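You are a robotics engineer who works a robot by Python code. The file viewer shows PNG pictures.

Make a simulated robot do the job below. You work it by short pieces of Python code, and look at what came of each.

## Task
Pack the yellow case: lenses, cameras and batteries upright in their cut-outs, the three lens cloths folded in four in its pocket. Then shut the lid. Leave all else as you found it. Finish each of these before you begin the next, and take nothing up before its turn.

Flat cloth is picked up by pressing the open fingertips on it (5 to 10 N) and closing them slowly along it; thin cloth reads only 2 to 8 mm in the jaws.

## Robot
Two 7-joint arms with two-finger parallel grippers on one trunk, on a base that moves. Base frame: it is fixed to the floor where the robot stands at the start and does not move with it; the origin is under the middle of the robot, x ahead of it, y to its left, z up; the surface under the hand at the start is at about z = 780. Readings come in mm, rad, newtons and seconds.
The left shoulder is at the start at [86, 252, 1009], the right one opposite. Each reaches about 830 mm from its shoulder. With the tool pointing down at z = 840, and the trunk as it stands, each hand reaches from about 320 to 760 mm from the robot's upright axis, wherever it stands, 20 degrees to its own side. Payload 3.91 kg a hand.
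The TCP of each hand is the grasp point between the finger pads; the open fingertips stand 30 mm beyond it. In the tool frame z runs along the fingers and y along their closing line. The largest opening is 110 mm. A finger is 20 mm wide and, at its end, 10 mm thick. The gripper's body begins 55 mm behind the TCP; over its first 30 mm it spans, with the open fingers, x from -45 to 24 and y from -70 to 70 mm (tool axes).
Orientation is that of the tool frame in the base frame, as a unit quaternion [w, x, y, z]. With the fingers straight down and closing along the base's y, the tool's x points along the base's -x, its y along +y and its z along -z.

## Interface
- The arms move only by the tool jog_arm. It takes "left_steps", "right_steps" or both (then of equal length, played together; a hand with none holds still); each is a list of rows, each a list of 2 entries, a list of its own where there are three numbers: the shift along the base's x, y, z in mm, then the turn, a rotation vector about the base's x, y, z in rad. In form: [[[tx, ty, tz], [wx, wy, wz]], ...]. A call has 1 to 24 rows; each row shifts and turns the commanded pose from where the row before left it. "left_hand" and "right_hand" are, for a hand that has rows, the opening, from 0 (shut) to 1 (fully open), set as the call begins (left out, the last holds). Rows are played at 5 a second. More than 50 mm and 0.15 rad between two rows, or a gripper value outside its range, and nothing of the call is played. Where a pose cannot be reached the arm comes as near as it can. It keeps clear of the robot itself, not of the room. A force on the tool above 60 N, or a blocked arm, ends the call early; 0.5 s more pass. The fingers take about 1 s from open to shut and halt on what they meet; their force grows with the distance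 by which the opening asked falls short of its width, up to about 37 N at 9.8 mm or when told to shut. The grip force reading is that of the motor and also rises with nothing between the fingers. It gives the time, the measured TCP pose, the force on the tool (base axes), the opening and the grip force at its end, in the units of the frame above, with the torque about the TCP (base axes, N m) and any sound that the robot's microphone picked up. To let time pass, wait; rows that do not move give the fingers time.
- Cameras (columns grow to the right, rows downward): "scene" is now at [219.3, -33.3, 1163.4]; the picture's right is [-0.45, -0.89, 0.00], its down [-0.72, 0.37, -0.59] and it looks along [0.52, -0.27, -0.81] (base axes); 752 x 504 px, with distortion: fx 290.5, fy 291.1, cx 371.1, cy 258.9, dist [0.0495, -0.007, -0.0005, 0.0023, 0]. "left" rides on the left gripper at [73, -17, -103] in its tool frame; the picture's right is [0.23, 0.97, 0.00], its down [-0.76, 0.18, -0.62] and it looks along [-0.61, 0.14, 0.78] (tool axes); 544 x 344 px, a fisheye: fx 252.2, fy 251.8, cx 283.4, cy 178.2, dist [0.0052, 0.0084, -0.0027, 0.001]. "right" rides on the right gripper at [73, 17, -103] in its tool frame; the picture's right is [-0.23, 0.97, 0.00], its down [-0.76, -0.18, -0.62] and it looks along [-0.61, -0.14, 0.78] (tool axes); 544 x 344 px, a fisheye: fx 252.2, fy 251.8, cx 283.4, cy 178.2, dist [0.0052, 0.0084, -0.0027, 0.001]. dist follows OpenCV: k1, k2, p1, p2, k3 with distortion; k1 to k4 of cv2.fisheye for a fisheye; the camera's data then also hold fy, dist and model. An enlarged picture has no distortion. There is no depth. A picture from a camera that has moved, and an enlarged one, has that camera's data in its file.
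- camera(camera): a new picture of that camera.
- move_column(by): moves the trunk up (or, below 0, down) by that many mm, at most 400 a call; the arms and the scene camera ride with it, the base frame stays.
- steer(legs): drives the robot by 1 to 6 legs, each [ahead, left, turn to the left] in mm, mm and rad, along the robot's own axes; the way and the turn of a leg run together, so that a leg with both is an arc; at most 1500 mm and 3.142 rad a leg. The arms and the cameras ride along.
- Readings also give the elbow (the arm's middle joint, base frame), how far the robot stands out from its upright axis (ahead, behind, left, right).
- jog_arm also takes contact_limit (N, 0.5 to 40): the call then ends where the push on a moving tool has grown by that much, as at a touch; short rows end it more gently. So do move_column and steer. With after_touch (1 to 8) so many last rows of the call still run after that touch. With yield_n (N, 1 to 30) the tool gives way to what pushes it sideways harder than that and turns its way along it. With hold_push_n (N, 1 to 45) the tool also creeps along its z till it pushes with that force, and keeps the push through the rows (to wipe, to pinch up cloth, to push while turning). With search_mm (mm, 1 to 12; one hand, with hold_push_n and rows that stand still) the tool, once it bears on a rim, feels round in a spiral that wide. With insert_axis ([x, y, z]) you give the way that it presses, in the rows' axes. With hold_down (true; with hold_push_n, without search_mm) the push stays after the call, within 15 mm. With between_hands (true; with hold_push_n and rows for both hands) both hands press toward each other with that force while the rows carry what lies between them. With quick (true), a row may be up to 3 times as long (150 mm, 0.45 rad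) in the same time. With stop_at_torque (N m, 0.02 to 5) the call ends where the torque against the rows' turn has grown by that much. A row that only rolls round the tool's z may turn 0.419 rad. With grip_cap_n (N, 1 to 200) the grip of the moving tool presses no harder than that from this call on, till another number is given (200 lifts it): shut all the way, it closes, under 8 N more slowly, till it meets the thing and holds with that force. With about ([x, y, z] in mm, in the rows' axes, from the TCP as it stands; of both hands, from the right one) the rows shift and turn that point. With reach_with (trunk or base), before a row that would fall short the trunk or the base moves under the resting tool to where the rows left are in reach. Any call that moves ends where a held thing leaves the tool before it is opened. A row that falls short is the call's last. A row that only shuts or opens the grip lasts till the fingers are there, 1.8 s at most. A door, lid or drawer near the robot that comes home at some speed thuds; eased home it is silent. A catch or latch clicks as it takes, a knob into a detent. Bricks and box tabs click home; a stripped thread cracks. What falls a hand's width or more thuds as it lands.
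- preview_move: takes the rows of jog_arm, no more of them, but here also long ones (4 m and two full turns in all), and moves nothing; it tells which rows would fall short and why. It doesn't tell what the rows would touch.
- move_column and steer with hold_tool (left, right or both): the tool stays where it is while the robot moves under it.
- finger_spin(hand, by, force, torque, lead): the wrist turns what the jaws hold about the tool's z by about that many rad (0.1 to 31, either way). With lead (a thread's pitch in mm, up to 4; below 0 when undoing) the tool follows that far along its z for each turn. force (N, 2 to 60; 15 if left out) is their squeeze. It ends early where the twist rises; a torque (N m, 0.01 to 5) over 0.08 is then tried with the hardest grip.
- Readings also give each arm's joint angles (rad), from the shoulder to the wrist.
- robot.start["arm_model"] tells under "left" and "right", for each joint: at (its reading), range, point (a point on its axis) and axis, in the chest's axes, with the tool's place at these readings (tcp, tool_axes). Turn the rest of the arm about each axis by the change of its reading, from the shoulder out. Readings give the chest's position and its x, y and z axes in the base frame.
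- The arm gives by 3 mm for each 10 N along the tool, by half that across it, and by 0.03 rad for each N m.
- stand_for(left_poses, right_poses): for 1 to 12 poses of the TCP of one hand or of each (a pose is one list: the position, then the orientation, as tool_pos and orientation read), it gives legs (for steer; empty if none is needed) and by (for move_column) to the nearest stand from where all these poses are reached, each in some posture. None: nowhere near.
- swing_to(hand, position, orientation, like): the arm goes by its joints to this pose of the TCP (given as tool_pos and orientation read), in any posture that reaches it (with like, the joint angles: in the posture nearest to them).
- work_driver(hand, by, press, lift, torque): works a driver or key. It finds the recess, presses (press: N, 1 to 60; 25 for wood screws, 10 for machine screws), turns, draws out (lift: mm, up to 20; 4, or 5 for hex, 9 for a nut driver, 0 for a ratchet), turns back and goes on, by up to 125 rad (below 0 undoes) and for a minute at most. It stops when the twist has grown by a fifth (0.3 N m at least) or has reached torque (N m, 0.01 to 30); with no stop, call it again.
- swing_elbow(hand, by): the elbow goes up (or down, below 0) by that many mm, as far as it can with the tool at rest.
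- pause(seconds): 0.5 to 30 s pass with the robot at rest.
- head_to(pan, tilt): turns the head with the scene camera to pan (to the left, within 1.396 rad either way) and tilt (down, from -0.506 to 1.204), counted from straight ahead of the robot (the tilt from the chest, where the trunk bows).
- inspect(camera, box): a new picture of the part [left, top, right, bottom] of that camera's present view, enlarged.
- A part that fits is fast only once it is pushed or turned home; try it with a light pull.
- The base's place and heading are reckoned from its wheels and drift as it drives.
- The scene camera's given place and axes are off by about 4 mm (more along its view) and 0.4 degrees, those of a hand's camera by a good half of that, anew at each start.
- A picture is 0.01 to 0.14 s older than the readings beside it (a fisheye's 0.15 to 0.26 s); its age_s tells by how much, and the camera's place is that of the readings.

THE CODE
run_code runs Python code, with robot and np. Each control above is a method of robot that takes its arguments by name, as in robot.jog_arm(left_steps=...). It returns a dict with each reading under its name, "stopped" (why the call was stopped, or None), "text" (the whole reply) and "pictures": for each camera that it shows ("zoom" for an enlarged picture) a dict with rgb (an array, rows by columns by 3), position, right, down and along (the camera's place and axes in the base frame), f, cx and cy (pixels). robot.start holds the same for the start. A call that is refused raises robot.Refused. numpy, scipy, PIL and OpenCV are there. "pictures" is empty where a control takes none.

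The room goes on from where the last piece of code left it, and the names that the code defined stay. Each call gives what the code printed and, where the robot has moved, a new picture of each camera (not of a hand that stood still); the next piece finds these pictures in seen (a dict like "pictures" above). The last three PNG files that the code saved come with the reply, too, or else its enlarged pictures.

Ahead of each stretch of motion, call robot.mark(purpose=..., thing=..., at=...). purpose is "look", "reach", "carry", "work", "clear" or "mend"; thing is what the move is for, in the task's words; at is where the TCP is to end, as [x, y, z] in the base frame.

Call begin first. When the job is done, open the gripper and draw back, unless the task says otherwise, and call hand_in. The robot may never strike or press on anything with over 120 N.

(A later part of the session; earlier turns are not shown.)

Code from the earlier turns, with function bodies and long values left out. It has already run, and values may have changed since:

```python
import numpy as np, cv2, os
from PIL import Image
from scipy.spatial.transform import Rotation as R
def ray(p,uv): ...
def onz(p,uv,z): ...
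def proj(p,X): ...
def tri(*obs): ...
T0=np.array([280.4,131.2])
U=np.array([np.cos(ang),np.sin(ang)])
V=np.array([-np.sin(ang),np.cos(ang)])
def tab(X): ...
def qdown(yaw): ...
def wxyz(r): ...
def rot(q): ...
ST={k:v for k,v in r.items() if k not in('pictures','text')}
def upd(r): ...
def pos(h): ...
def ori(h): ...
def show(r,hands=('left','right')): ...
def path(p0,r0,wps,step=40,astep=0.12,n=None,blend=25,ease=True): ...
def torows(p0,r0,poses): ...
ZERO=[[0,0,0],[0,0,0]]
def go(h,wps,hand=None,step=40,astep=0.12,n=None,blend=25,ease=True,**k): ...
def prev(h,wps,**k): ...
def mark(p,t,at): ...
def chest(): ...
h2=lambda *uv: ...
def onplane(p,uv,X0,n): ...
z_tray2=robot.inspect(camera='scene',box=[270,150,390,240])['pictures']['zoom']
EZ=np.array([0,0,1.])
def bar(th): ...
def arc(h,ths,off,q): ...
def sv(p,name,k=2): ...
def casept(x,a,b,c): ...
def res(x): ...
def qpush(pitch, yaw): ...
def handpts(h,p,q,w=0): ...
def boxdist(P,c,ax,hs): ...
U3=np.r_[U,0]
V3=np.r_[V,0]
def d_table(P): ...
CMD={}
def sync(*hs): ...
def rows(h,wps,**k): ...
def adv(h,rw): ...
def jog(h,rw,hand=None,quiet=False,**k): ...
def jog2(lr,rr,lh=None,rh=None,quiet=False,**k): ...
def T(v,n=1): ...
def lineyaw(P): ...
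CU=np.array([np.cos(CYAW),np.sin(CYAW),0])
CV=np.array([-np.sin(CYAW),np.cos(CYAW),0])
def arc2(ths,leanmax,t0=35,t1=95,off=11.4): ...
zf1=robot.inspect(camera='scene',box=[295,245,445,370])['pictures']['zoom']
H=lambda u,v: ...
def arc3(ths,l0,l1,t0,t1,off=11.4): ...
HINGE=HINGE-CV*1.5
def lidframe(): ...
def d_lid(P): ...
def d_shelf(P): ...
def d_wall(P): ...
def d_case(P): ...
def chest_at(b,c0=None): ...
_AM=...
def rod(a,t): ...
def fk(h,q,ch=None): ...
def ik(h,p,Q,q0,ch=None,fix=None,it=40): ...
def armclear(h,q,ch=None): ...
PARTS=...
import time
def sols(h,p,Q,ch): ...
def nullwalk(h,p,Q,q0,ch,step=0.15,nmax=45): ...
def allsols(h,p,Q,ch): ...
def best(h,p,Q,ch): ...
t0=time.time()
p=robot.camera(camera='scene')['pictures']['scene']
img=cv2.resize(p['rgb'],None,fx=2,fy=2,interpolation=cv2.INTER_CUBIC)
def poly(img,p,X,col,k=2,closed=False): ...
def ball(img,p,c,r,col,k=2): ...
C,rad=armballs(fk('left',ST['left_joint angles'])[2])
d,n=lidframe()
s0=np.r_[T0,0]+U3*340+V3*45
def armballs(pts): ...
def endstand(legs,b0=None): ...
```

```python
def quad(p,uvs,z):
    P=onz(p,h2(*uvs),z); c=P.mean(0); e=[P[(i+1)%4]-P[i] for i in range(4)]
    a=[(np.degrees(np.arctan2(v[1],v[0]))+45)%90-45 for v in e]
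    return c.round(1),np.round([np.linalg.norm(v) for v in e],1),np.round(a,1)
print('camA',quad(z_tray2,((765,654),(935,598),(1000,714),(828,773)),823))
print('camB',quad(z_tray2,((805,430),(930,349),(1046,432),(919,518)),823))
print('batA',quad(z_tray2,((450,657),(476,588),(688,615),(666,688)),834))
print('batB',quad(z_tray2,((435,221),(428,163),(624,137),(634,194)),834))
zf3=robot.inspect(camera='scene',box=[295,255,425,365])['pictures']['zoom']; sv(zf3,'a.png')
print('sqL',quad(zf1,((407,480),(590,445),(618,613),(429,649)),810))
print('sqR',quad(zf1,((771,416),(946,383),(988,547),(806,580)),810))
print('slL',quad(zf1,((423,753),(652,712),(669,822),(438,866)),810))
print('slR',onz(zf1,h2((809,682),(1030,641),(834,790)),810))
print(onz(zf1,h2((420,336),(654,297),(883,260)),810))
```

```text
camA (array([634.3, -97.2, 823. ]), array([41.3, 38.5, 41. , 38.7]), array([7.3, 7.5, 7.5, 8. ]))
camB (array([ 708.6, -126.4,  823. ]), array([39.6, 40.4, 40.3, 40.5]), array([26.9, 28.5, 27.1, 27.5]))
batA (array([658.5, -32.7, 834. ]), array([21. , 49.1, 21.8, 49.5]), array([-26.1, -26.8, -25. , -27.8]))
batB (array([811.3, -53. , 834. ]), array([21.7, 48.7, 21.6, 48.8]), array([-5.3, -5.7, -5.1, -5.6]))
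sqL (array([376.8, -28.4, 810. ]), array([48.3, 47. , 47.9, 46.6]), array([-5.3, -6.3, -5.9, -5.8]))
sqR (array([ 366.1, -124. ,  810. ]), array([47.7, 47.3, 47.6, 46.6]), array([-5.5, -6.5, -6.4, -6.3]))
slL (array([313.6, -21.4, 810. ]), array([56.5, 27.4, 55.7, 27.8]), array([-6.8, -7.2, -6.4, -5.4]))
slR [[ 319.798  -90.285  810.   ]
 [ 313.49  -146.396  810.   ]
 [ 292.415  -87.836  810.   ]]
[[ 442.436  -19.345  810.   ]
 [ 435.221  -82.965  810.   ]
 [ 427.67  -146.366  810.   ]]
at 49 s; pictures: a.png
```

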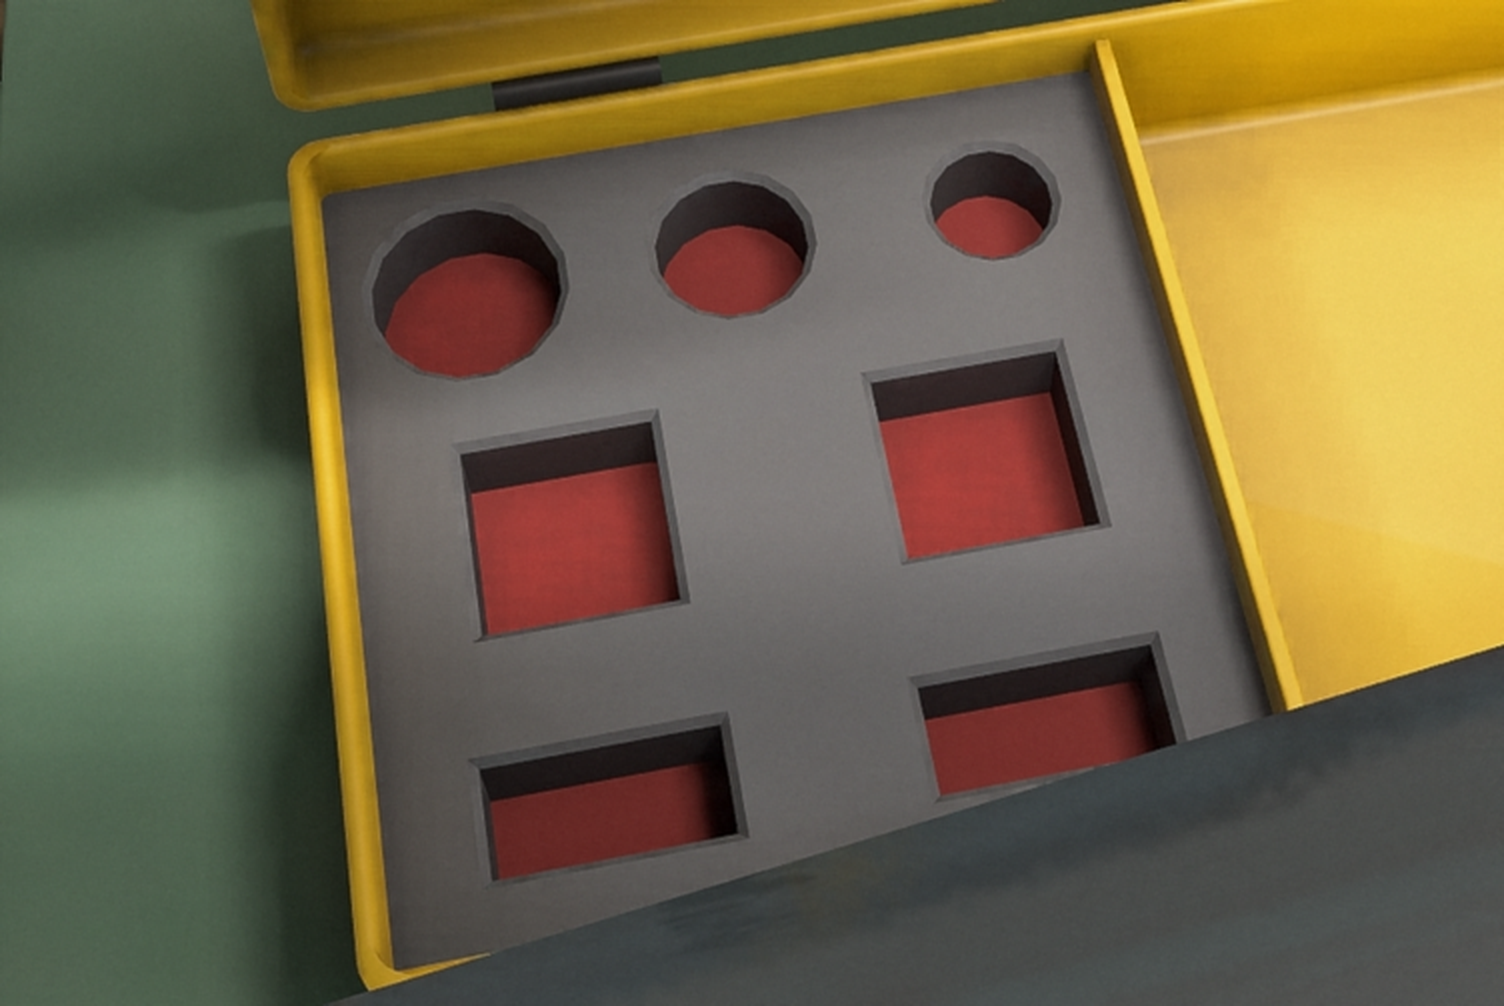

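```python
PARTS=dict(red=(758,-19,842),green=(795,-123,836),white=(731,-65,830),camA=(634.3,-97.2,835),camB=(708.6,-126.4,835),batA=(658.5,-32.7,834),batB=(811.3,-53,834))
HOLES=dict(red=(442.4,-19.3),green=(435.2,-83),white=(427.7,-146.4),sqL=(376.8,-28.4),sqR=(366.1,-124),slL=(313.6,-21.4),slR=(303,-117))
def selfclear(h,q,ch):
    C,r=armballs(fk(h,q,ch)[2]); L=(C[3:]-ch[0])@ch[1]
    return (boxdist(L,np.array([0,0,-110.]),np.eye(3),[75,110,170])-60-r[3:]).min()
def best(h,p,Q,ch):
    S=allsols(h,p,Q,ch)
    if not S: return None
    cl=[armclear(h,q,ch)+(selfclear(h,q,ch)+25,) for q in S]; i=int(np.argmax([min(c) for c in cl])); return cl[i],S[i]
def sc(a): return '  .' if a is None else '%3d'%min(min(a[0]),99)
t0=time.time(); RES={}
print('              grn red wht cmA cmB btA btB | red grn wht sqL sqR slL slR')
for h,hds,vs in(('left',(-12,-22,-32,-42),(-210,-290,-370,-450)),('right',(-5,10,25),(-130,-50,30))):
 for hd in hds:
  umax=-85-110*abs(np.sin(np.radians(hd+10.3)))/np.sin(np.radians(50))
  for v in vs:
    for u in(umax,umax-40,umax-80):
      b=np.r_[T0+U*u+V*v,np.radians(hd)]; ch=chest_at(b)
      o=[best(h,np.array(PARTS[k])+[0,0,8],qdown(np.radians(-30)),ch) for k in('green','red','white','camA','camB','batA','batB')]
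      o2=[best(h,list(p)+[845],qdown(np.radians(-6)),ch) for p in HOLES.values()]
      print(h[0],'%3d %4d %4d'%(hd,u,v),' '.join(map(sc,o)),'|',' '.join(map(sc,o2)))
print(time.time()-t0)
```

```text
grn red wht cmA cmB btA btB | red grn wht sqL sqR slL slR
l -12  -89 -210   .  11  12  -6  11  -6  37 |  40  44  27  71  61  23  33
l -12 -129 -210   .   9  22  29  49  -5   . |  43  44  41  83  78  62  71
l -12 -169 -210   .   .   .  17   .  12   . |  43  44  45  94  92  99  99
l -12  -89 -290  55  13  12  -3  22  -6  64 |  43  30  26  87  70   .  30
l -12 -129 -290   .  11  28  29  56   1   . |  43  41  37  99  79   .  68
l -12 -169 -290   .   .  33  21  29  18   . |  44  44  45  99  88  99  99
l -12  -89 -370  77  11  18  18  35  -2  58 |  43  44  37   .  89   .   .
l -12 -129 -370   .  60  48  27  54  17   . |  43  44  44  99  95   .  68
l -12 -169 -370   .   .  36  18  34  21   . |  43  44  45  99  99   .  99
l -12  -89 -450  67  60  52  25  59  20  49 |  44  44  45   .   .   .   .
l -12 -129 -450   .  60  52  19  46  21   . |  44  44  45  99  99   .   .
l -12 -169 -450   .   .  27  16  23  20   . |  44  44  45  99  99  99  99
l -22 -114 -210  55  14  11 -13   7  -3  73 |  37  17  34  72  70  33  58
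l -22 -154 -210   .  12   9   8  35  -5   . |  43  27  36  79  85  70  95
l -22 -194 -210   .  45  41  24  30   0   . |  43  43  45  90  88  99  99
l -22 -114 -290  60  12  13  -8  10  -6  81 |  43  31  19   .  58   .  42
l -22 -154 -290   .  60  14  18  37  -5   . |  43  38  31  99  75   .  80
l -22 -194 -290   .  57  46  23  46  11   . |  43  44  40  99  87  99  99
l -22 -114 -370  63  60  10  10  23  -4  64 |  43  44  37   .  89   .   .
l -22 -154 -370   .  60  46  26  60   7   . |  44  44  44  99  95   .   .
l -22 -194 -370   .  56  47  22  44  22   . |  43  44  45  99  99   .  99
l -22 -114 -450  91  60  54  20  52  14  62 |  44  44  45   .   .   .   .
l -22 -154 -450   .  60  60  20  51  22   . |  44  44  45  99  99   .   .
l -22 -194 -450   .   .  41  15  34  16   . |  44  44  45  99  99   .   .
l -32 -138 -210  78  15  13 -13   9  -3  83 |  38  13  17  73  64   .  75
l -32 -178 -210   .  60  10  -7  11  -5  38 |  43  25  26  80  73  75  99
l -32 -218 -210   .  58  46  27  50  -5   . |  43  34  36  91  77  99  99
l -32 -138 -290  75  60  12  -9   8  -6  81 |  43  30  20   .  59   .   .
l -32 -178 -290  54  60  51   5  25  -6  60 |  43  41  28   .  76   .  84
l -32 -218 -290   .  60  44  24  55  12   . |  43  44  39  99  84   .  99
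l -32 -138 -370  81  60  48   8  15  -4  77 |  43  44  37   .   .   .   .
l -32 -178 -370  69  60  48  26  45   1  54 |  43  44  43   .  99   .   .
l -32 -218 -370   .  60  56  20  50  22   . |  43  44  45  99  99   .   .
l -32 -138 -450  84  60  51  17  47  15  62 |  44  44  45   .   .   .   .
l -32 -178 -450  45  60  60  15  53  17   . |  44  44  45  99   .   .   .
l -32 -218 -450   .  52  49  15  40  13   . |  44  44  45  99  99   .   .
l -42 -160 -210  79  60  41 -12  12  -5  84 |  43  13  11   .  47   .  59
l -42 -200 -210  63  60  50  -8  26  -6  75 |  43  25  18  83  60   .  96
l -42 -240 -210   .  60  52  17  43  11   . |  43  33  30  94  72  99  99
l -42 -160 -290  90  60  35  -8   9  -5  84 |   .  37  19   .  67   .   .
l -42 -200 -290  59  60  43   3  26  -6  70 |  43  43  31   .  75   .   .
l -42 -240 -290   .  60  47  25  59  -2   . |  43  44  38  99  87   .  99
l -42 -160 -370  85  34  28  12  17  -2  76 |  44   .  42   .   .   .   .
l -42 -200 -370  91  60  40  19  41   3  58 |  44  44  45   .   .   .   .
l -42 -240 -370   .  60  58  16  53  19   . |  44  44  45  99  99   .   .
l -42 -160 -450  87  16  36   6  47  53  62 |  44  44  45   .   .   .   .
l -42 -200 -450  61  56  58   8  53   9  25 |  44  44  45  99   .   .   .
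l -42 -240 -450   .  52  51   9  42  11   . |  44  44  45  99  96   .   .
r  -5  -98 -130   .   .  42   3  43  23   . |  43  35  44  72  90  32   .
r  -5 -138 -130   .   .   .  -7  22   9   . |  43  43  44  88  99  70  69
r  -5 -178 -130   .   .   . -20   .  -2   . |  43  44  44  92  99  99  99
r  -5  -98  -50  29  60  53   2  44  30   . |  35  44  44  86   .   .   .
r  -5 -138  -50   .   .  30  -7  28  21   . |  43  44  44  94  99  63   .
r  -5 -178  -50   .   .   . -16   5  11   . |  43  44  44  99  99  99  99
r  -5  -98   30  71  60  53  -5  41  28  55 |  43  44  44   .   .   .   .
r  -5 -138   30   .  60  41  -9  25  20   . |  43  44  44  99  99   .   .
r  -5 -178   30   .   .  30 -19  24  20   . |  44  44  44  99  99  99   .
r  10 -134 -130  44  60  58   9  54  29   . |  30  32  44  58   .  53   .
r  10 -174 -130   .   .  37  -1  36  22   . |  37  40  44  75  99  88   .
r  10 -214 -130   .   .   . -13  16   9   . |  43  44  44  89  99  99  99
r  10 -134  -50  81  60  62   3  53  32  65 |  32  44  44  88   .   .   .
r  10 -174  -50   .  60  45  -5  37  24   . |  43  44  44  94   .   .   .
r  10 -214  -50   .   .  39 -12  29  14   . |  43  44  44  99  99  99   .
r  10 -134   30  75  60  61  -3  43  26  61 |  43  44  44   .   .   .   .
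r  10 -174   30  51  60  56 -11  57  18   . |  43  44  44   .   .   .   .
r  10 -214   30   .  60  49 -18  43  18   . |  43  44  45  99  99   .   .
r  25 -167 -130  85  60  69  10  58  32  63 |  20  35  44  40   .   .   .
r  25 -207 -130  33  59  60   0  44  26   . |  32  44  44  75   .  81   .
r  25 -247 -130   .   .  44  -9  30  15   . |  40  44  44  89  99  99   .
r  25 -167  -50  83  60  66  -1  51  30  74 |  38  44   .   .   .   .   .
r  25 -207  -50  72  60  60  -9  57  22  55 |  43  44  44   .   .   .   .
r  25 -247  -50   .  59  57 -13  45  16   . |  43  44  44  99  99   .   .
r  25 -167   30  82  60  60 -16  36  17  78 |   .   .  44   .   .   .   .
r  25 -207   30  77  60  50 -19  28  11  55 |  43  44  44   .   .   .   .
r  25 -247   30   .  60  57 -23  55  13   . |  43  44  44  99  99   .   .
29.55174732208252
at 49 s; pictures: none, as the robot has not moved
```

```python
for h in('left','right'):
  for P in ((700,-300),(760,-300),(800,-300),(800,-200),(780,-450),(740,-550)):
    rr=robot.stand_for(**{h+'_poses':[[P[0],P[1],1100]+wxyz(qdown(0))]})
    if rr.get('legs') is None: print(h,P,rr['text']); continue
    e=endstand(rr['legs']); print(h,P,rr['by'],'uv',tab(e[None,:2])[0].round(0),'hd',np.degrees(e[2]).round(0))
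def asif(b,p,Q):
    b0=ST['robot x, y, heading']; Rz=R.from_rotvec([0,0,b0[2]-b[2]])
    return list(map(float,Rz.apply(np.array(p,float)-[b[0],b[1],0])+[b0[0],b0[1],0]))+wxyz(Rz*Q)
def test(b,h,items):
    for n,p,Q in items:
        rr=robot.stand_for(**{h+'_poses':[asif(b,p,Q)]}); print('  ',n,rr.get('legs'),rr.get('by'))
def stand(u,v,hd): return np.r_[T0+U*u+V*v,np.radians(hd)]
S1=stand(-105,-430,-17); S3=stand(-172,-410,-12); print(S1,S3)
qd=lambda d:qdown(np.radians(d))
test(S1,'left',[(k,np.array(PARTS[k])+[0,0,8],qd(-20)) for k in('green','red','white','batB')]+[(k,list(HOLES[k])+[845],qd(-6)) for k in('red','green','white')]+[('over',(440,-20,1130),qd(-20))])
test(S3,'left',[(k,np.array(PARTS[k])+[0,0,8],qd(y)) for k,y in(('camA',-172.5),('camB',-62.5),('batA',-116))]+[(k,list(HOLES[k])+[845],qd(y)) for k in('sqL','sqR','slL','slR') for y in(-6,-96,-186)])
```

```text
left (700, -300) 0.0 uv [ -48. -449.] hd -15.0
left (760, -300) 0.0 uv [ -48. -449.] hd -30.0
left (800, -300) 0.0 uv [ -35. -523.] hd -30.0
left (800, -200) 0.0 uv [ -48. -449.] hd -30.0
left (780, -450) 0.0 uv [-109. -536.] hd -60.0
left (740, -550) 0.0 uv [-109. -536.] hd -60.0
right (700, -300) 0.0 uv [-149. -315.] hd 30.0
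right (760, -300) 0.0 uv [-149. -315.] hd 30.0
right (800, -300) 0.0 uv [-149. -315.] hd 60.0
right (800, -200) 0.0 uv [-149. -315.] hd 60.0
right (780, -450) 0.0 uv [ -62. -376.] hd 15.0
right (740, -550) 0.0 uv [ -62. -376.] hd 15.0
[ 100.207 -273.096   -0.297] [  37.863 -241.439   -0.209]
   green [[0.0, 0.0, -0.262]] -100.0
   red [] -200.0
   white [] -100.0
   batB [[0.0, 0.0, -0.262]] -200.0
   red [] 0.0
   green [] 0.0
   white [] 0.0
   over [] 0.0
   camA [] -100.0
   camB [[0.0, 0.0, -0.262]] -100.0
   batA [] -100.0
   sqL [] 0.0
   sqL [] 0.0
   sqL [] 0.0
   sqR [] 0.0
   sqR [] 0.0
   sqR [] 0.0
   slL [] 0.0
   slL [] 0.0
   slL [] 0.0
   slR [] 0.0
   slR [] 0.0
   slR [] 0.0
at 49 s; pictures: scene
```

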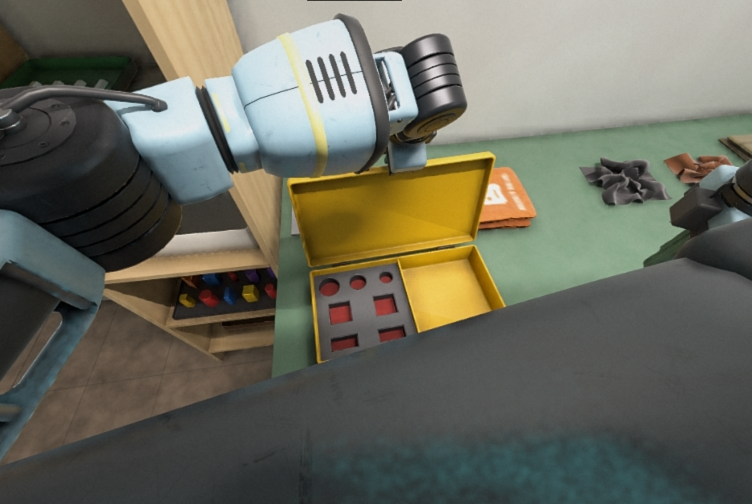

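```python
def ptest(b,h,items):
    for n,p,Q in items:
        a=asif(b,p,Q); P=np.array(a[:3]); Qq=rot(a[3:])
        rw=torows(*CMD[h],[(P+EZ*150,Qq),(P,Qq)])
        print('  ',n,P.round(0),robot.preview_move(**{h+'_steps':rw})['text'][:260])
ptest(S1,'left',[(k,np.array(PARTS[k])+[0,0,8],qd(-20)) for k in('green','red','white','batB')])
ptest(S3,'left',[(k,np.array(PARTS[k])+[0,0,8],qd(y)) for k,y in(('camA',-172.5),('camB',-62.5),('batA',-116))])
```

```text
green [624. 344. 844.] every row is in reach
   red [558. 433. 850.] every row is in reach
   white [546. 381. 838.] every row is in reach
   batB [619. 416. 842.] every row is in reach
   camA [557. 262. 843.] every row is in reach
   camB [635. 249. 843.] every row is in reach
   batA [567. 331. 842.] every row is in reach
at 49 s; pictures: scene
```

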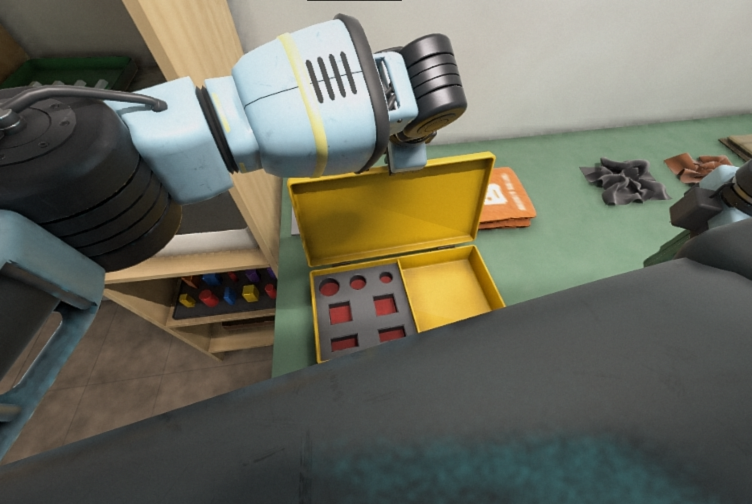

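```python
def fitcirc(P):
    A=np.c_[2*P[:,0],2*P[:,1],np.ones(len(P))]; s=np.linalg.lstsq(A,(P[:,:2]**2).sum(1),rcond=None)[0]; r=np.sqrt(s[2]+s[0]**2+s[1]**2)
    return s[:2].round(1),round(float(2*r),1),round(float(np.abs(np.linalg.norm(P[:,:2]-s[:2],axis=1)-r).max()),1)
print(fitcirc(onz(zf3,h2((362,297),(470,200),(571,280),(470,381),(400,222),(540,220),(545,345)),810)))
print(fitcirc(onz(zf3,h2((647,250),(735,171),(818,240),(735,320)),810)))
print(fitcirc(onz(zf3,h2((922,200),(990,141),(1062,200),(995,261)),810)))
FC=onz(zf3,h2((325,197),(1090,72),(394,968),(1271,712)),810); print(FC)
for k,hh in HOLES.items():
    d=np.r_[hh,810]-FC[0]; print(k,round(d@CU,1),round(d@CV,1),'divider',round((np.r_[hh,810]-FC[1])@CV,1),'front',round((np.r_[hh,810]-FC[2])@CU,1))
print('red',fitcirc(onz(z_tray2,h2((337,335),(430,267),(514,320),(420,388)),841)),fitcirc(onz(z_tray2,h2((385,505),(460,539),(530,510),(545,478)),785)))
print('white',fitcirc(onz(z_tray2,h2((595,410),(652,366),(710,405),(652,447)),829)),fitcirc(onz(z_tray2,h2((625,545),(672,565),(715,548),(727,522)),785)))
print('green',fitcirc(onz(z_tray2,h2((757,168),(825,120),(893,162),(825,209)),834)),fitcirc(onz(z_tray2,h2((780,318),(838,344),(890,325),(905,295)),785)))
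print('camA bottom',onz(z_tray2,h2((839,871),(1006,818)),785),'batA bottom',onz(z_tray2,h2((483,779),(686,807)),785))
for q4 in(0.05,0.5,2.0,2.3,2.5):
    pts=fk('left',[1.9,0,-1.5,q4,1.5,-1.3,0])[2]; print(q4,np.linalg.norm(pts[5]-pts[1]))
```

```text
(array([442.6, -19.4]), 49.3, 0.6)
(array([435.3, -83.1]), 40.8, 0.1)
(array([ 428.4, -146.6]), 33.7, 0.2)
[[ 477.125    7.931  810.   ]
 [ 455.871 -181.825  810.   ]
 [ 293.311   29.538  810.   ]
 [ 290.102 -163.532  810.   ]]
red -31.6 -30.8 divider 160.2 front 153.4
green -32.0 -94.9 divider 96.1 front 153.0
white -32.7 -158.7 divider 32.2 front 152.3
sqL -95.9 -46.8 divider 144.2 front 89.2
sqR -96.4 -143.0 divider 48.0 front 88.7
slL -159.5 -46.5 divider 144.4 front 25.6
slR -159.9 -142.7 divider 48.2 front 25.2
red (array([758.5, -19.2]), 41.3, 0.1) (array([765.5, -18.6]), 40.9, 0.2)
white (array([729.6, -65.8]), 27.1, 0.0) (array([734.3, -65.7]), 26.4, 0.0)
green (array([ 795. , -123.9]), 33.4, 0.1) (array([ 801.7, -124.6]), 33.8, 0.1)
camA bottom [[ 615.749  -79.032  785.   ]
 [ 619.572 -119.947  785.   ]] batA bottom [[667.33   -5.619 785.   ]
 [644.879 -49.393 785.   ]]
0.05 641.2513665974769
0.5 634.9291808647397
2.0 396.83196132989286
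2.3 317.0344746905803
2.5 259.86572180243564
at 49 s; pictures: none, as the robot has not moved
```

```python
PARTS=dict(red=(764,-18.6,836),green=(800.5,-124.5,829),white=(733,-65.7,826),camA=(635.5,-97.3,822),camB=(710,-126.6,822),batA=(665,-32.5,828),batB=(818,-53.5,828))
mark("clear","case lid handle",[430,130,1150])
r=jog('left',[ZERO],hand=20/110,quiet=True)
p0,q0=CMD['left']
w=[(p0-q0.apply([0,0,40]),q0),((480,-140,1140),qd(-75)),((430,130,1150),qd(20))]
prev('left',w,step=45,astep=0.14,blend=15)
print([int(d_lid(handpts('left',p,q,20)).min()) for p,q in path(p0,q0,w,step=45,astep=0.14,blend=15)])
r=go('left',w,step=45,astep=0.14,blend=15)
```

```text
20 rows: every row is in reach
[0, 17, 25, 33, 41, 49, 59, 64, 74, 91, 97, 102, 107, 113, 122, 127, 135, 146, 161, 169]
t 54.1 stopped: None
left [ 431.3  129.9 1149.1] z [ 0.007 -0.003 -1.   ] yaw 20.5 F [-0.1, -0.2, 0.4] T [0.02, -0.01, 0.0] w 19.8 g 0.1 q [2.046, 0.59, -1.405, 1.868, 1.784, -1.772, 1.669] elb [325.2, 413.1, 1270.1]
  > left joints allow a turn about the tool's z of: [4.712, -1.396]
at 54 s; pictures: scene, left
```

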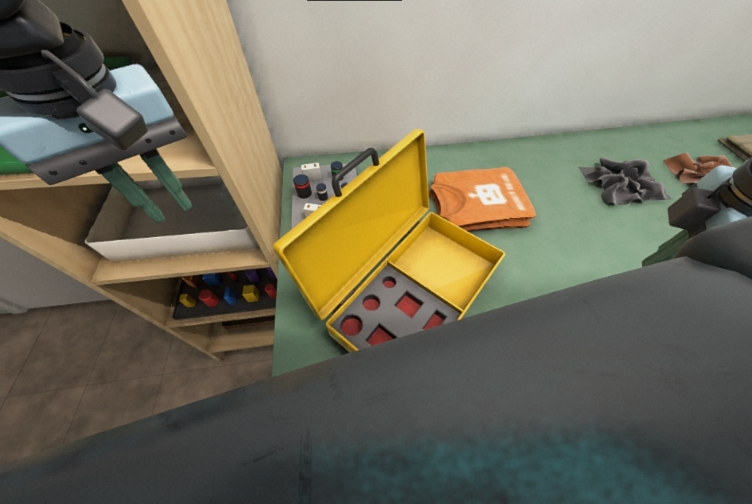

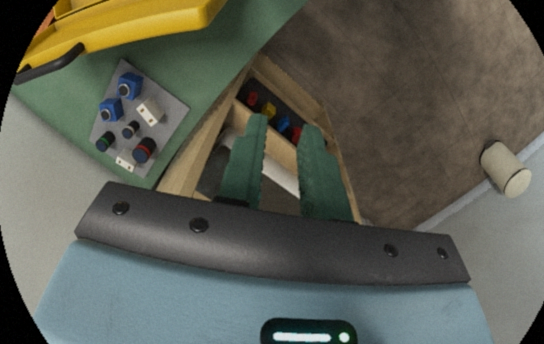

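```python
za=robot.inspect(camera='scene',box=[260,120,530,370])['pictures']['zoom']; sv(za,'a.png')
zb=robot.inspect(camera='left',box=[70,40,210,190])['pictures']['zoom']; sv(zb,'b.png')
zc=robot.inspect(camera='right',box=[230,60,470,230])['pictures']['zoom']; sv(zc,'c.png')
```

```text
at 54 s; pictures: a.png, b.png, c.png
```

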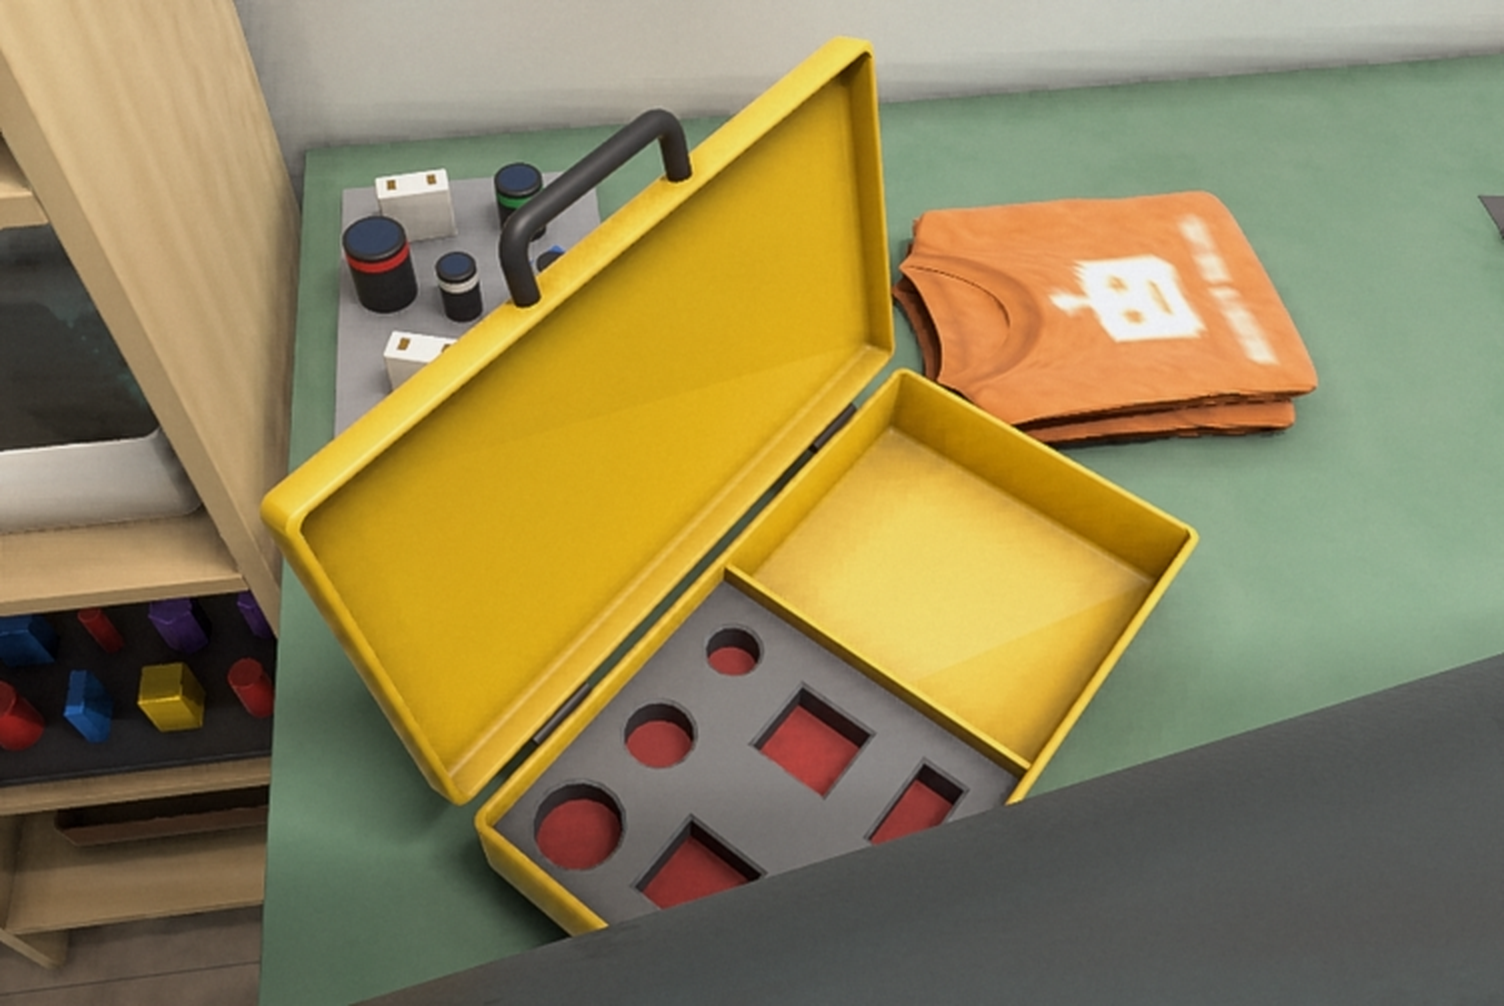

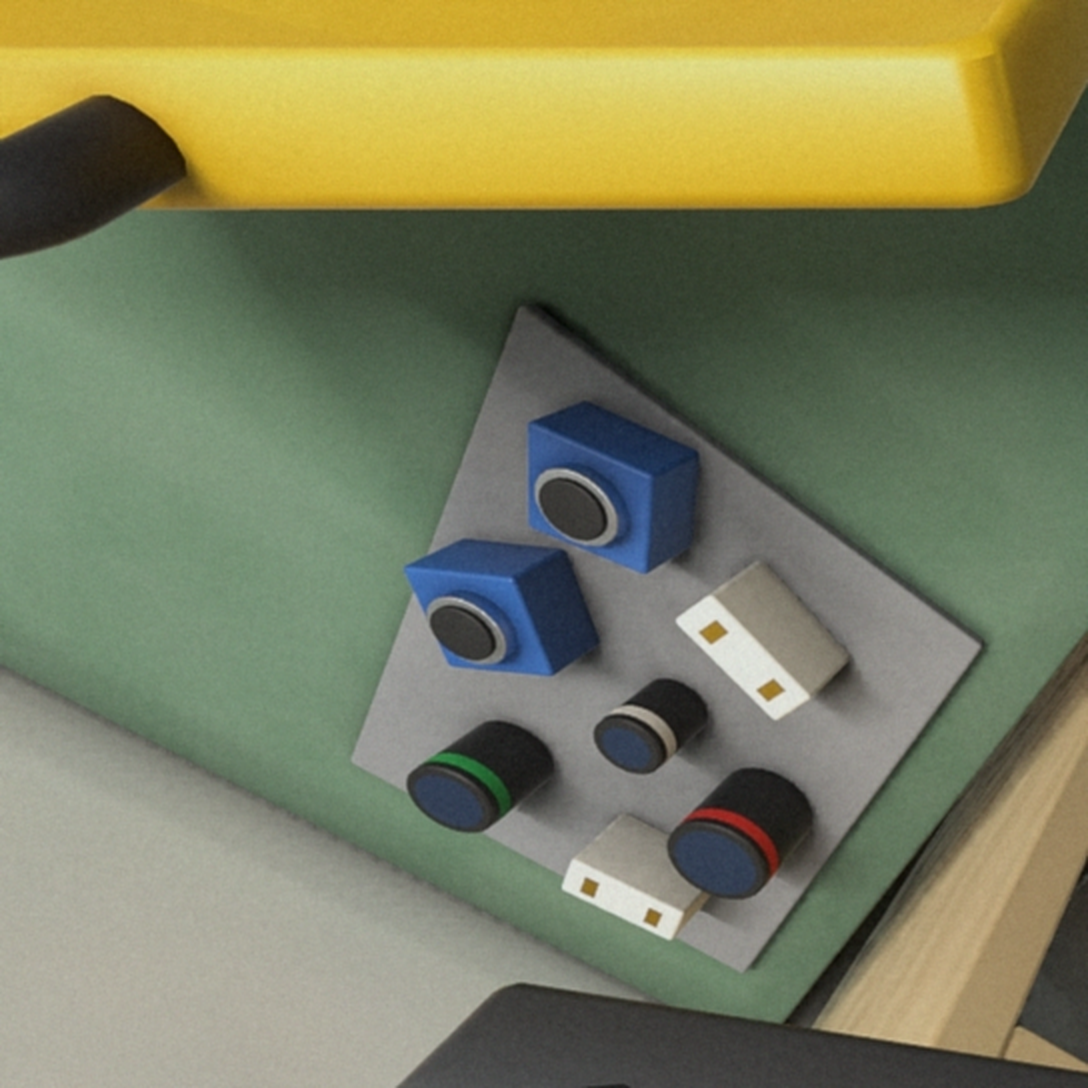

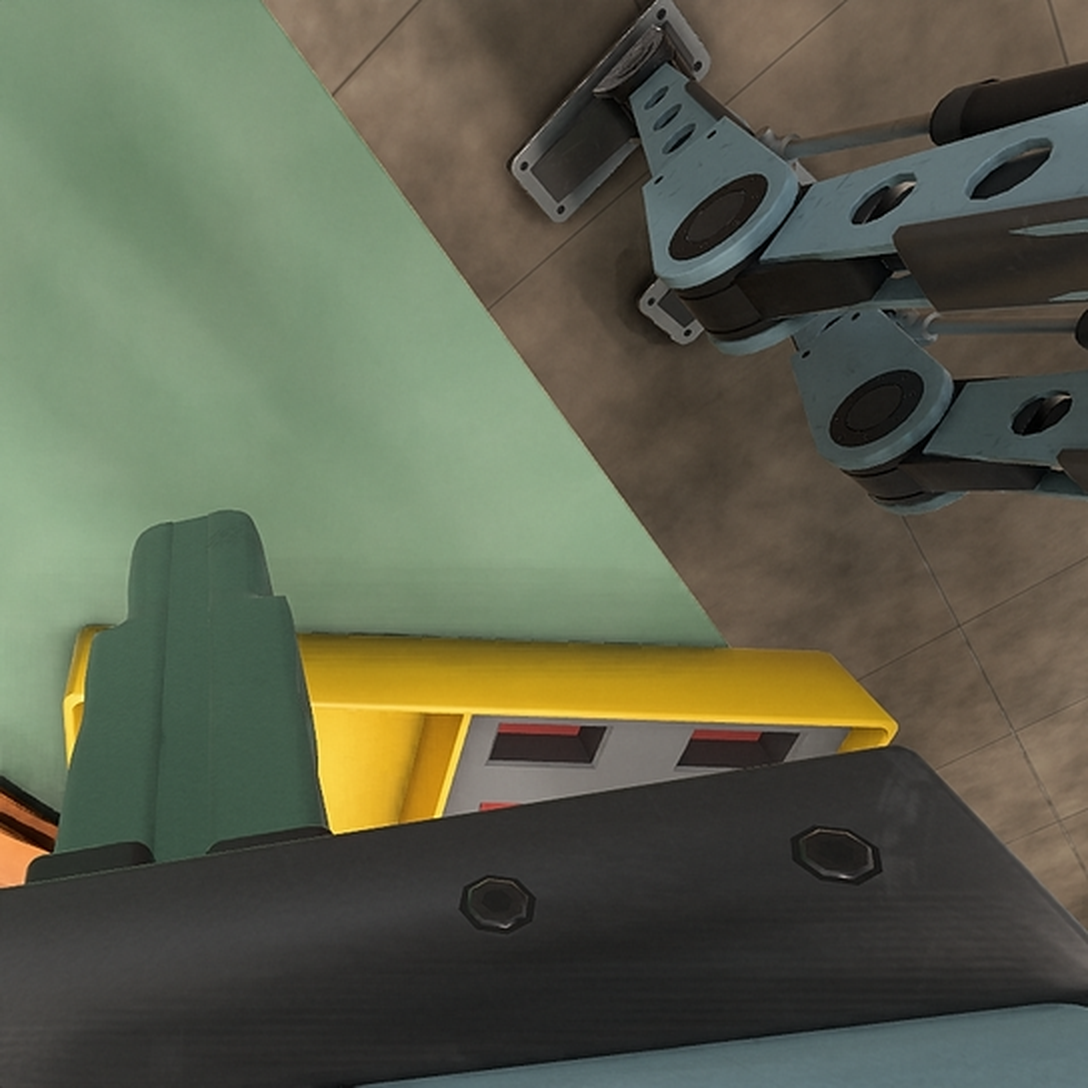

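```python
P=onz(za,h2((474,820),(903,365),(1201,535)),836); print(P)
ev=(P[0]-P[1]); print('W',np.linalg.norm(ev),'yaw',np.degrees(np.arctan2(-ev[0],ev[1]))); eu=P[1]-P[2]; print('D',np.linalg.norm(eu),np.degrees(np.arctan2(eu[1],eu[0])))
Hn=onz(za,h2((580,826),(660,735),(735,650),(813,741)),810); Ho=np.array([HOLES[k] for k in('red','green','white','sqR')])
def rigid2(A,B):
    a,b=A.mean(0),B.mean(0); M=(B-b).T@(A-a); th=np.arctan2(M[1,0]-M[0,1],M[0,0]+M[1,1]); Rr=np.array([[np.cos(th),-np.sin(th)],[np.sin(th),np.cos(th)]])
    return th,Rr,b-Rr@a
th,Rr,tt=rigid2(Ho,Hn[:,:2]); print(np.degrees(th),(Ho@Rr.T+tt-Hn[:,:2]).round(1))
print('pole',np.linalg.solve(np.eye(2)-Rr,tt))
C_old=(FC[0]+FC[2])/2-CV*187; print('centre old',C_old,'new',Rr@C_old[:2]+tt)
print('bar old',bar(108),'new',Rr@bar(108)[:2]+tt, 'seen',onplane(za,h2((590,167)),[0,0,1053],EZ))
```

```text
[[ 351.744    4.311  836.   ]
 [ 557.453 -307.773  836.   ]
 [ 393.601 -415.018  836.   ]]
W 373.78223407490697 yaw 33.39075317674663
D 195.8288709148724 33.20545758423717
39.94732286251968 [[ 0.1  0.6]
 [ 0.2 -0.1]
 [-0.7  0.4]
 [ 0.4 -0.8]]
pole [ 426.741 -167.575]
centre old [ 365.347 -167.207  810.   ] new [ 379.437 -206.713]
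bar old [ 538.735 -184.467 1053.678] new [ 523.445 -108.616] seen [[ 528.169 -112.847 1053.   ]]
at 54 s; pictures: none, as the robot has not moved
```

```python
yaw1=33.3; cu1=np.array([np.cos(np.radians(yaw1)),np.sin(np.radians(yaw1)),0]); cv1=np.array([-cu1[1],cu1[0],0])
G=P[1]-cu1*95+cv1*1; G[2]=843; print(G)
w=[((400,-400,960),qd(38)),(G+EZ*55,qd(yaw1))]
prev('right',w+[(G,qd(yaw1))])
mark("mend","yellow case",G)
r=go('right',w,hand=40/110,step=45)
zb=robot.inspect(camera='right',box=[170,20,400,190])['pictures']['zoom']; sv(zb,'b.png')
```

```text
[ 477.502 -359.095  843.   ]
10 rows: every row is in reach
t 57.1 stopped: None
right [ 476.8 -359.7  898.9] z [ 0.002  0.001 -1.   ] yaw 33.2 F [-0.1, -0.2, 0.1] T [0.02, -0.01, 0.0] w 40.0 g 0.1 q [-0.974, 2.243, 0.763, 1.696, 1.702, -0.979, 0.105] elb [258.2, -500.2, 1256.0]
  > right joints allow a turn about the tool's z of: [2.967, -2.967]
at 57 s; pictures: scene, right, b.png
```

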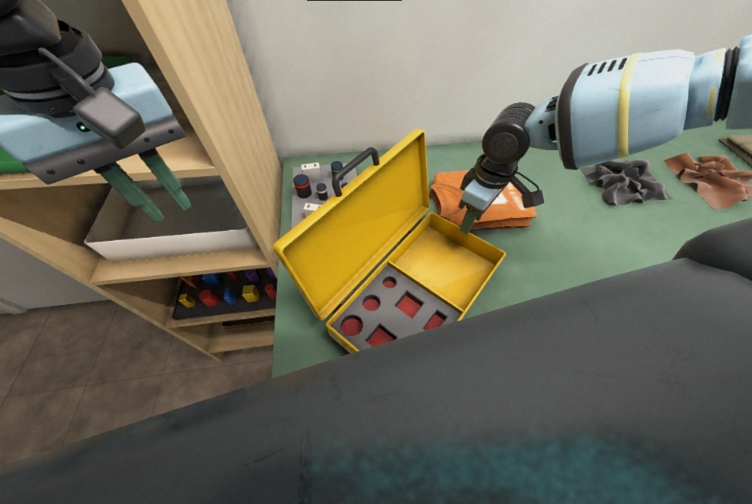

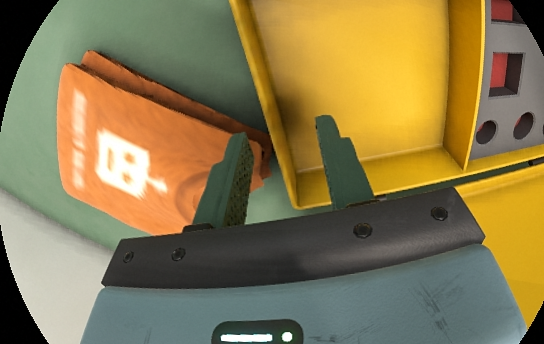

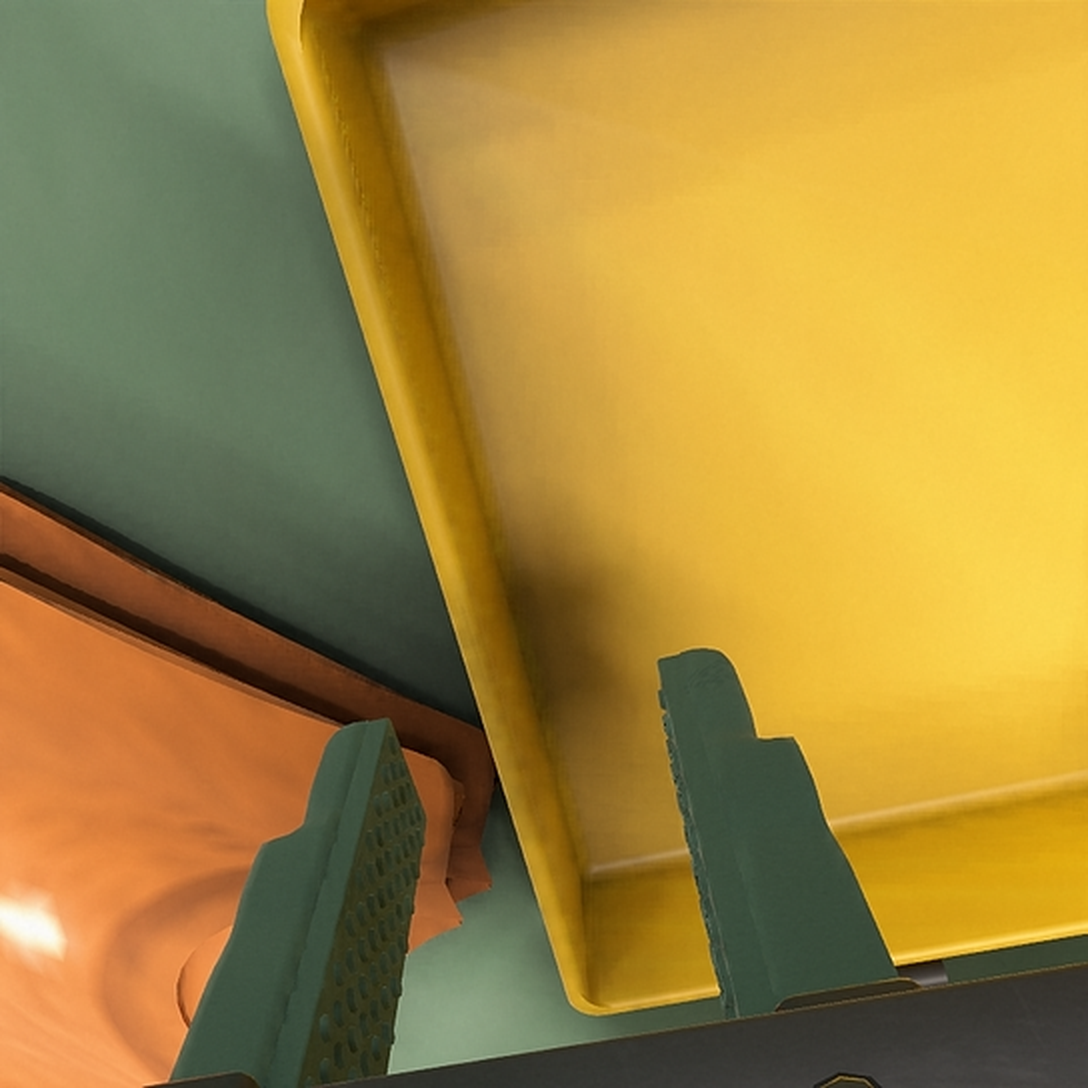

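```python
W=onz(zb,h2((285,20),(443,560),(577,985)),836); print(W,(W-G)@cv1)
G=G+cv1*((W-G)@cv1).mean()
r=go('right',[(G,qd(yaw1))],step=25)
r=jog('right',[ZERO],hand=0,grip_cap_n=200)
# present and wanted pose of the case, by the middle of its back rim
B1=(P[0]+P[1])/2; yaw2=-7.3; cu2=np.array([np.cos(np.radians(yaw2)),np.sin(np.radians(yaw2)),0])
B2=np.array([262.6,-156,836])+cu2*(195-15)
th=np.radians(yaw2-yaw1); Rr=R.from_rotvec([0,0,th]).as_matrix()[:2,:2]
POLE=np.r_[np.linalg.solve(np.eye(2)-Rr,B2[:2]-Rr@B1[:2]),843]; print('pole',POLE,'rel back rim',(POLE-B1)@cu1,(POLE-B1)@cv1)
def turnposes(fs): return [(POLE+R.from_rotvec([0,0,th*f]).apply(G-POLE),R.from_rotvec([0,0,th*f])*qd(yaw1)) for f in fs]
if 2<ST['right_gripper_width']<8 or ST['right_grasp_force']>30:
    mark("mend","yellow case",turnposes([1])[0][0])
    r=jog('right',torows(*CMD['right'],turnposes([0.04,0.12,0.21,0.3,0.39,0.46,0.5])))
```

```text
[[ 405.68  -419.828  836.   ]
 [ 465.289 -380.99   836.   ]
 [ 552.563 -321.424  836.   ]] [-11.329 -11.595  -9.724]
t 58.3 stopped: None
right [ 483.7 -368.3  843. ] z [ 0.  0. -1.] yaw 33.4 F [0.1, 0.0, 0.3] T [0.0, 0.02, 0.0] w 40.0 g 0.1 q [-1.086, 2.323, 0.698, 1.573, 1.737, -0.836, 0.052] elb [278.8, -481.9, 1235.0]
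  > right joints allow a turn about the tool's z of: [3.142, -2.967]
t 59.1 stopped: None
right [ 483.9 -368.4  843.3] z [ 0.002  0.001 -1.   ] yaw 33.5 F [2.1, -0.9, 0.4] T [-0.05, 0.02, 0.04] w 4.8 g 36.7 q [-1.084, 2.323, 0.696, 1.574, 1.733, -0.836, 0.056] elb [278.8, -481.9, 1235.0]
  > right joints allow a turn about the tool's z of: [3.142, -2.967]
pole [ 411.184 -147.111  843.   ] rel back rim -33.749327598008314 27.696370891559848
t 61.0 stopped: None
right [ 402.6 -381.6  842.6] z [ 0.008 -0.001 -1.   ] yaw 14.2 F [1.2, -5.1, 0.1] T [0.04, -0.2, 0.74] w 6.8 g 37.0 q [-0.909, 2.194, 0.469, 1.883, 1.527, -0.738, 0.588] elb [238.9, -513.9, 1260.1]
  > right joints allow a turn about the tool's z of: [2.443, -3.491]
at 61 s; pictures: scene, right
```

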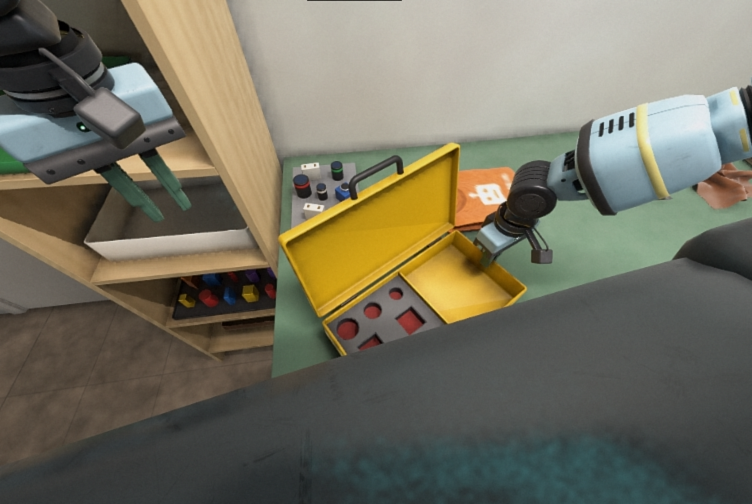

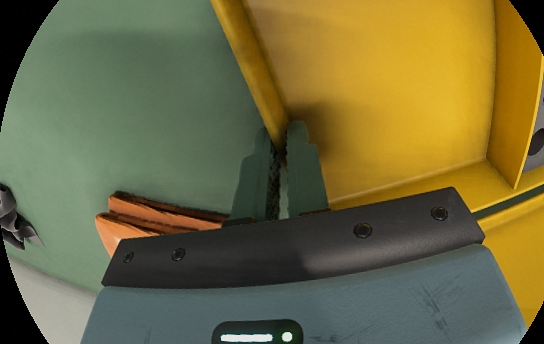

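```python
za=robot.inspect(camera='scene',box=[290,210,550,380])['pictures']['zoom']; sv(za,'a.png')
```

```text
at 61 s; pictures: a.png
```

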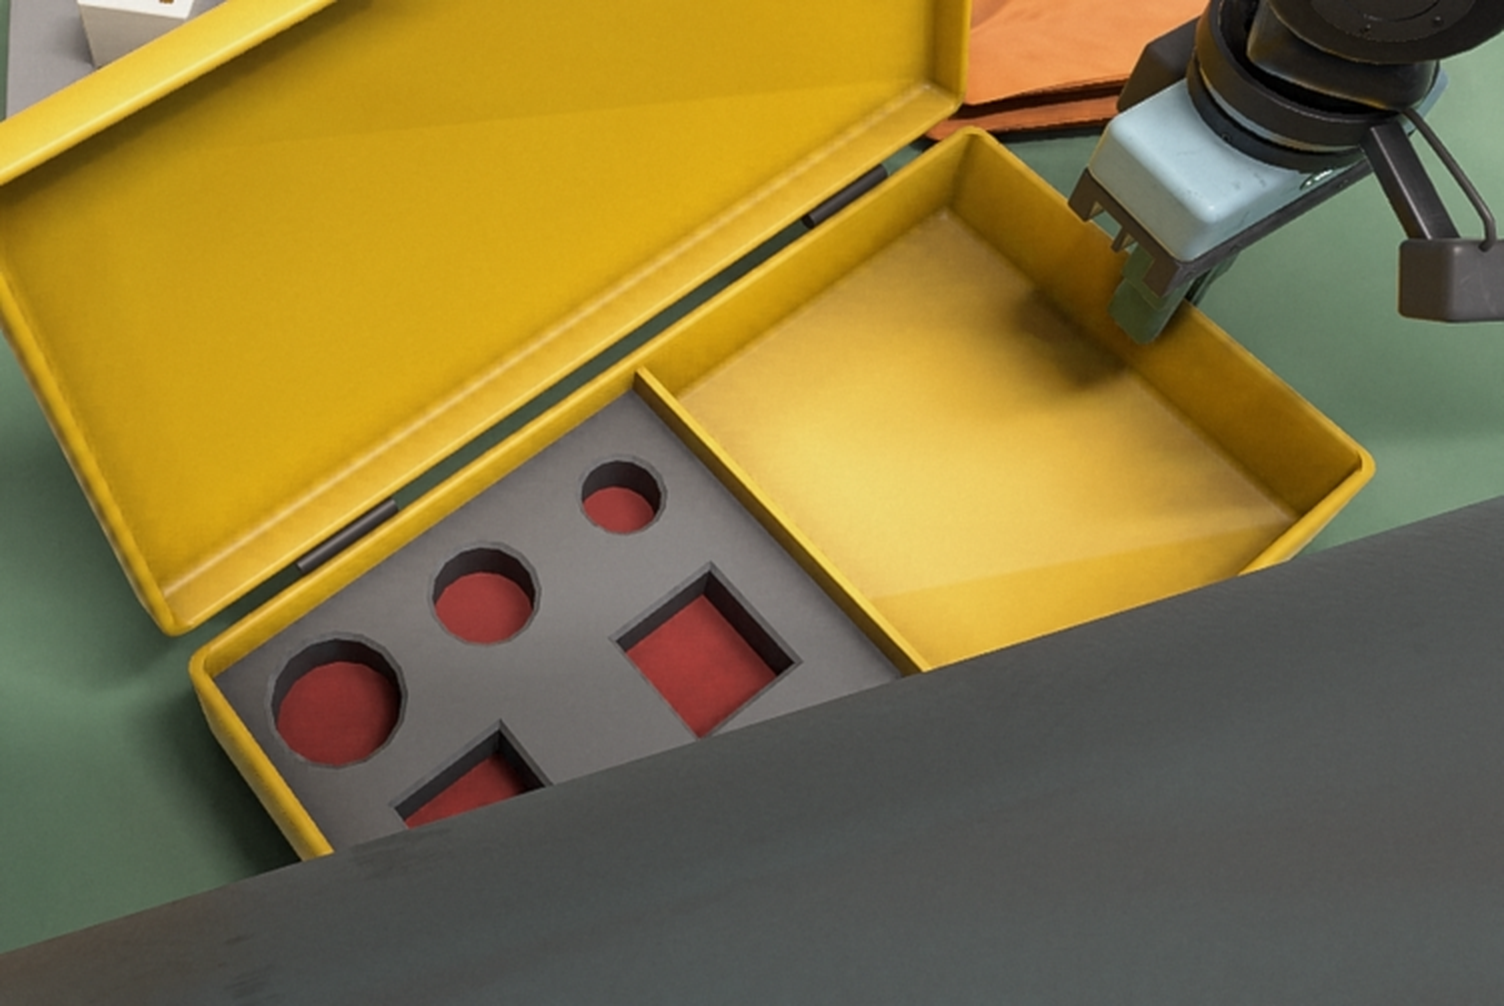

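```python
Hm=onz(za,h2((336,700),(484,593),(622,494),(707,651)),810)
t2,R2,tt2=rigid2(Hn[:,:2],Hm[:,:2]); print(np.degrees(t2),'pole',np.linalg.solve(np.eye(2)-R2,tt2),'planned',POLE)
Pm=onz(za,h2((185,668),(974,122),(1381,465)),836); Bm=(Pm[0]+Pm[1])/2; print(Pm,Bm,'planned',POLE+R.from_rotvec([0,0,th/2]).apply(B1-POLE),'target',B2)
ev=Pm[0]-Pm[1]; yawm=np.degrees(np.arctan2(-ev[0],ev[1])); print(yawm)
cum=np.array([np.cos(np.radians(yawm)),np.sin(np.radians(yawm)),0]); cvm=np.array([-cum[1],cum[0],0])
print('grip in case now',(pos('right')-Bm)@cum,(pos('right')-Bm)@cvm,'before',(G-B1)@cu1,(G-B1)@cv1)
```

```text
-13.17338425528989 pole [381.486 -23.917] planned [ 411.184 -147.111  843.   ]
[[ 355.932   11.123  836.   ]
 [ 487.356 -341.034  836.   ]
 [ 304.104 -409.924  836.   ]] [ 421.644 -164.956  836.   ] planned [ 450.299 -166.506  836.   ] target [ 441.141 -178.872  836.   ]
20.465370578630967
grip in case now -93.58951961939468 -196.3118815285573 before -94.70397548250729 -196.77365361184104
at 61 s; pictures: none, as the robot has not moved
```

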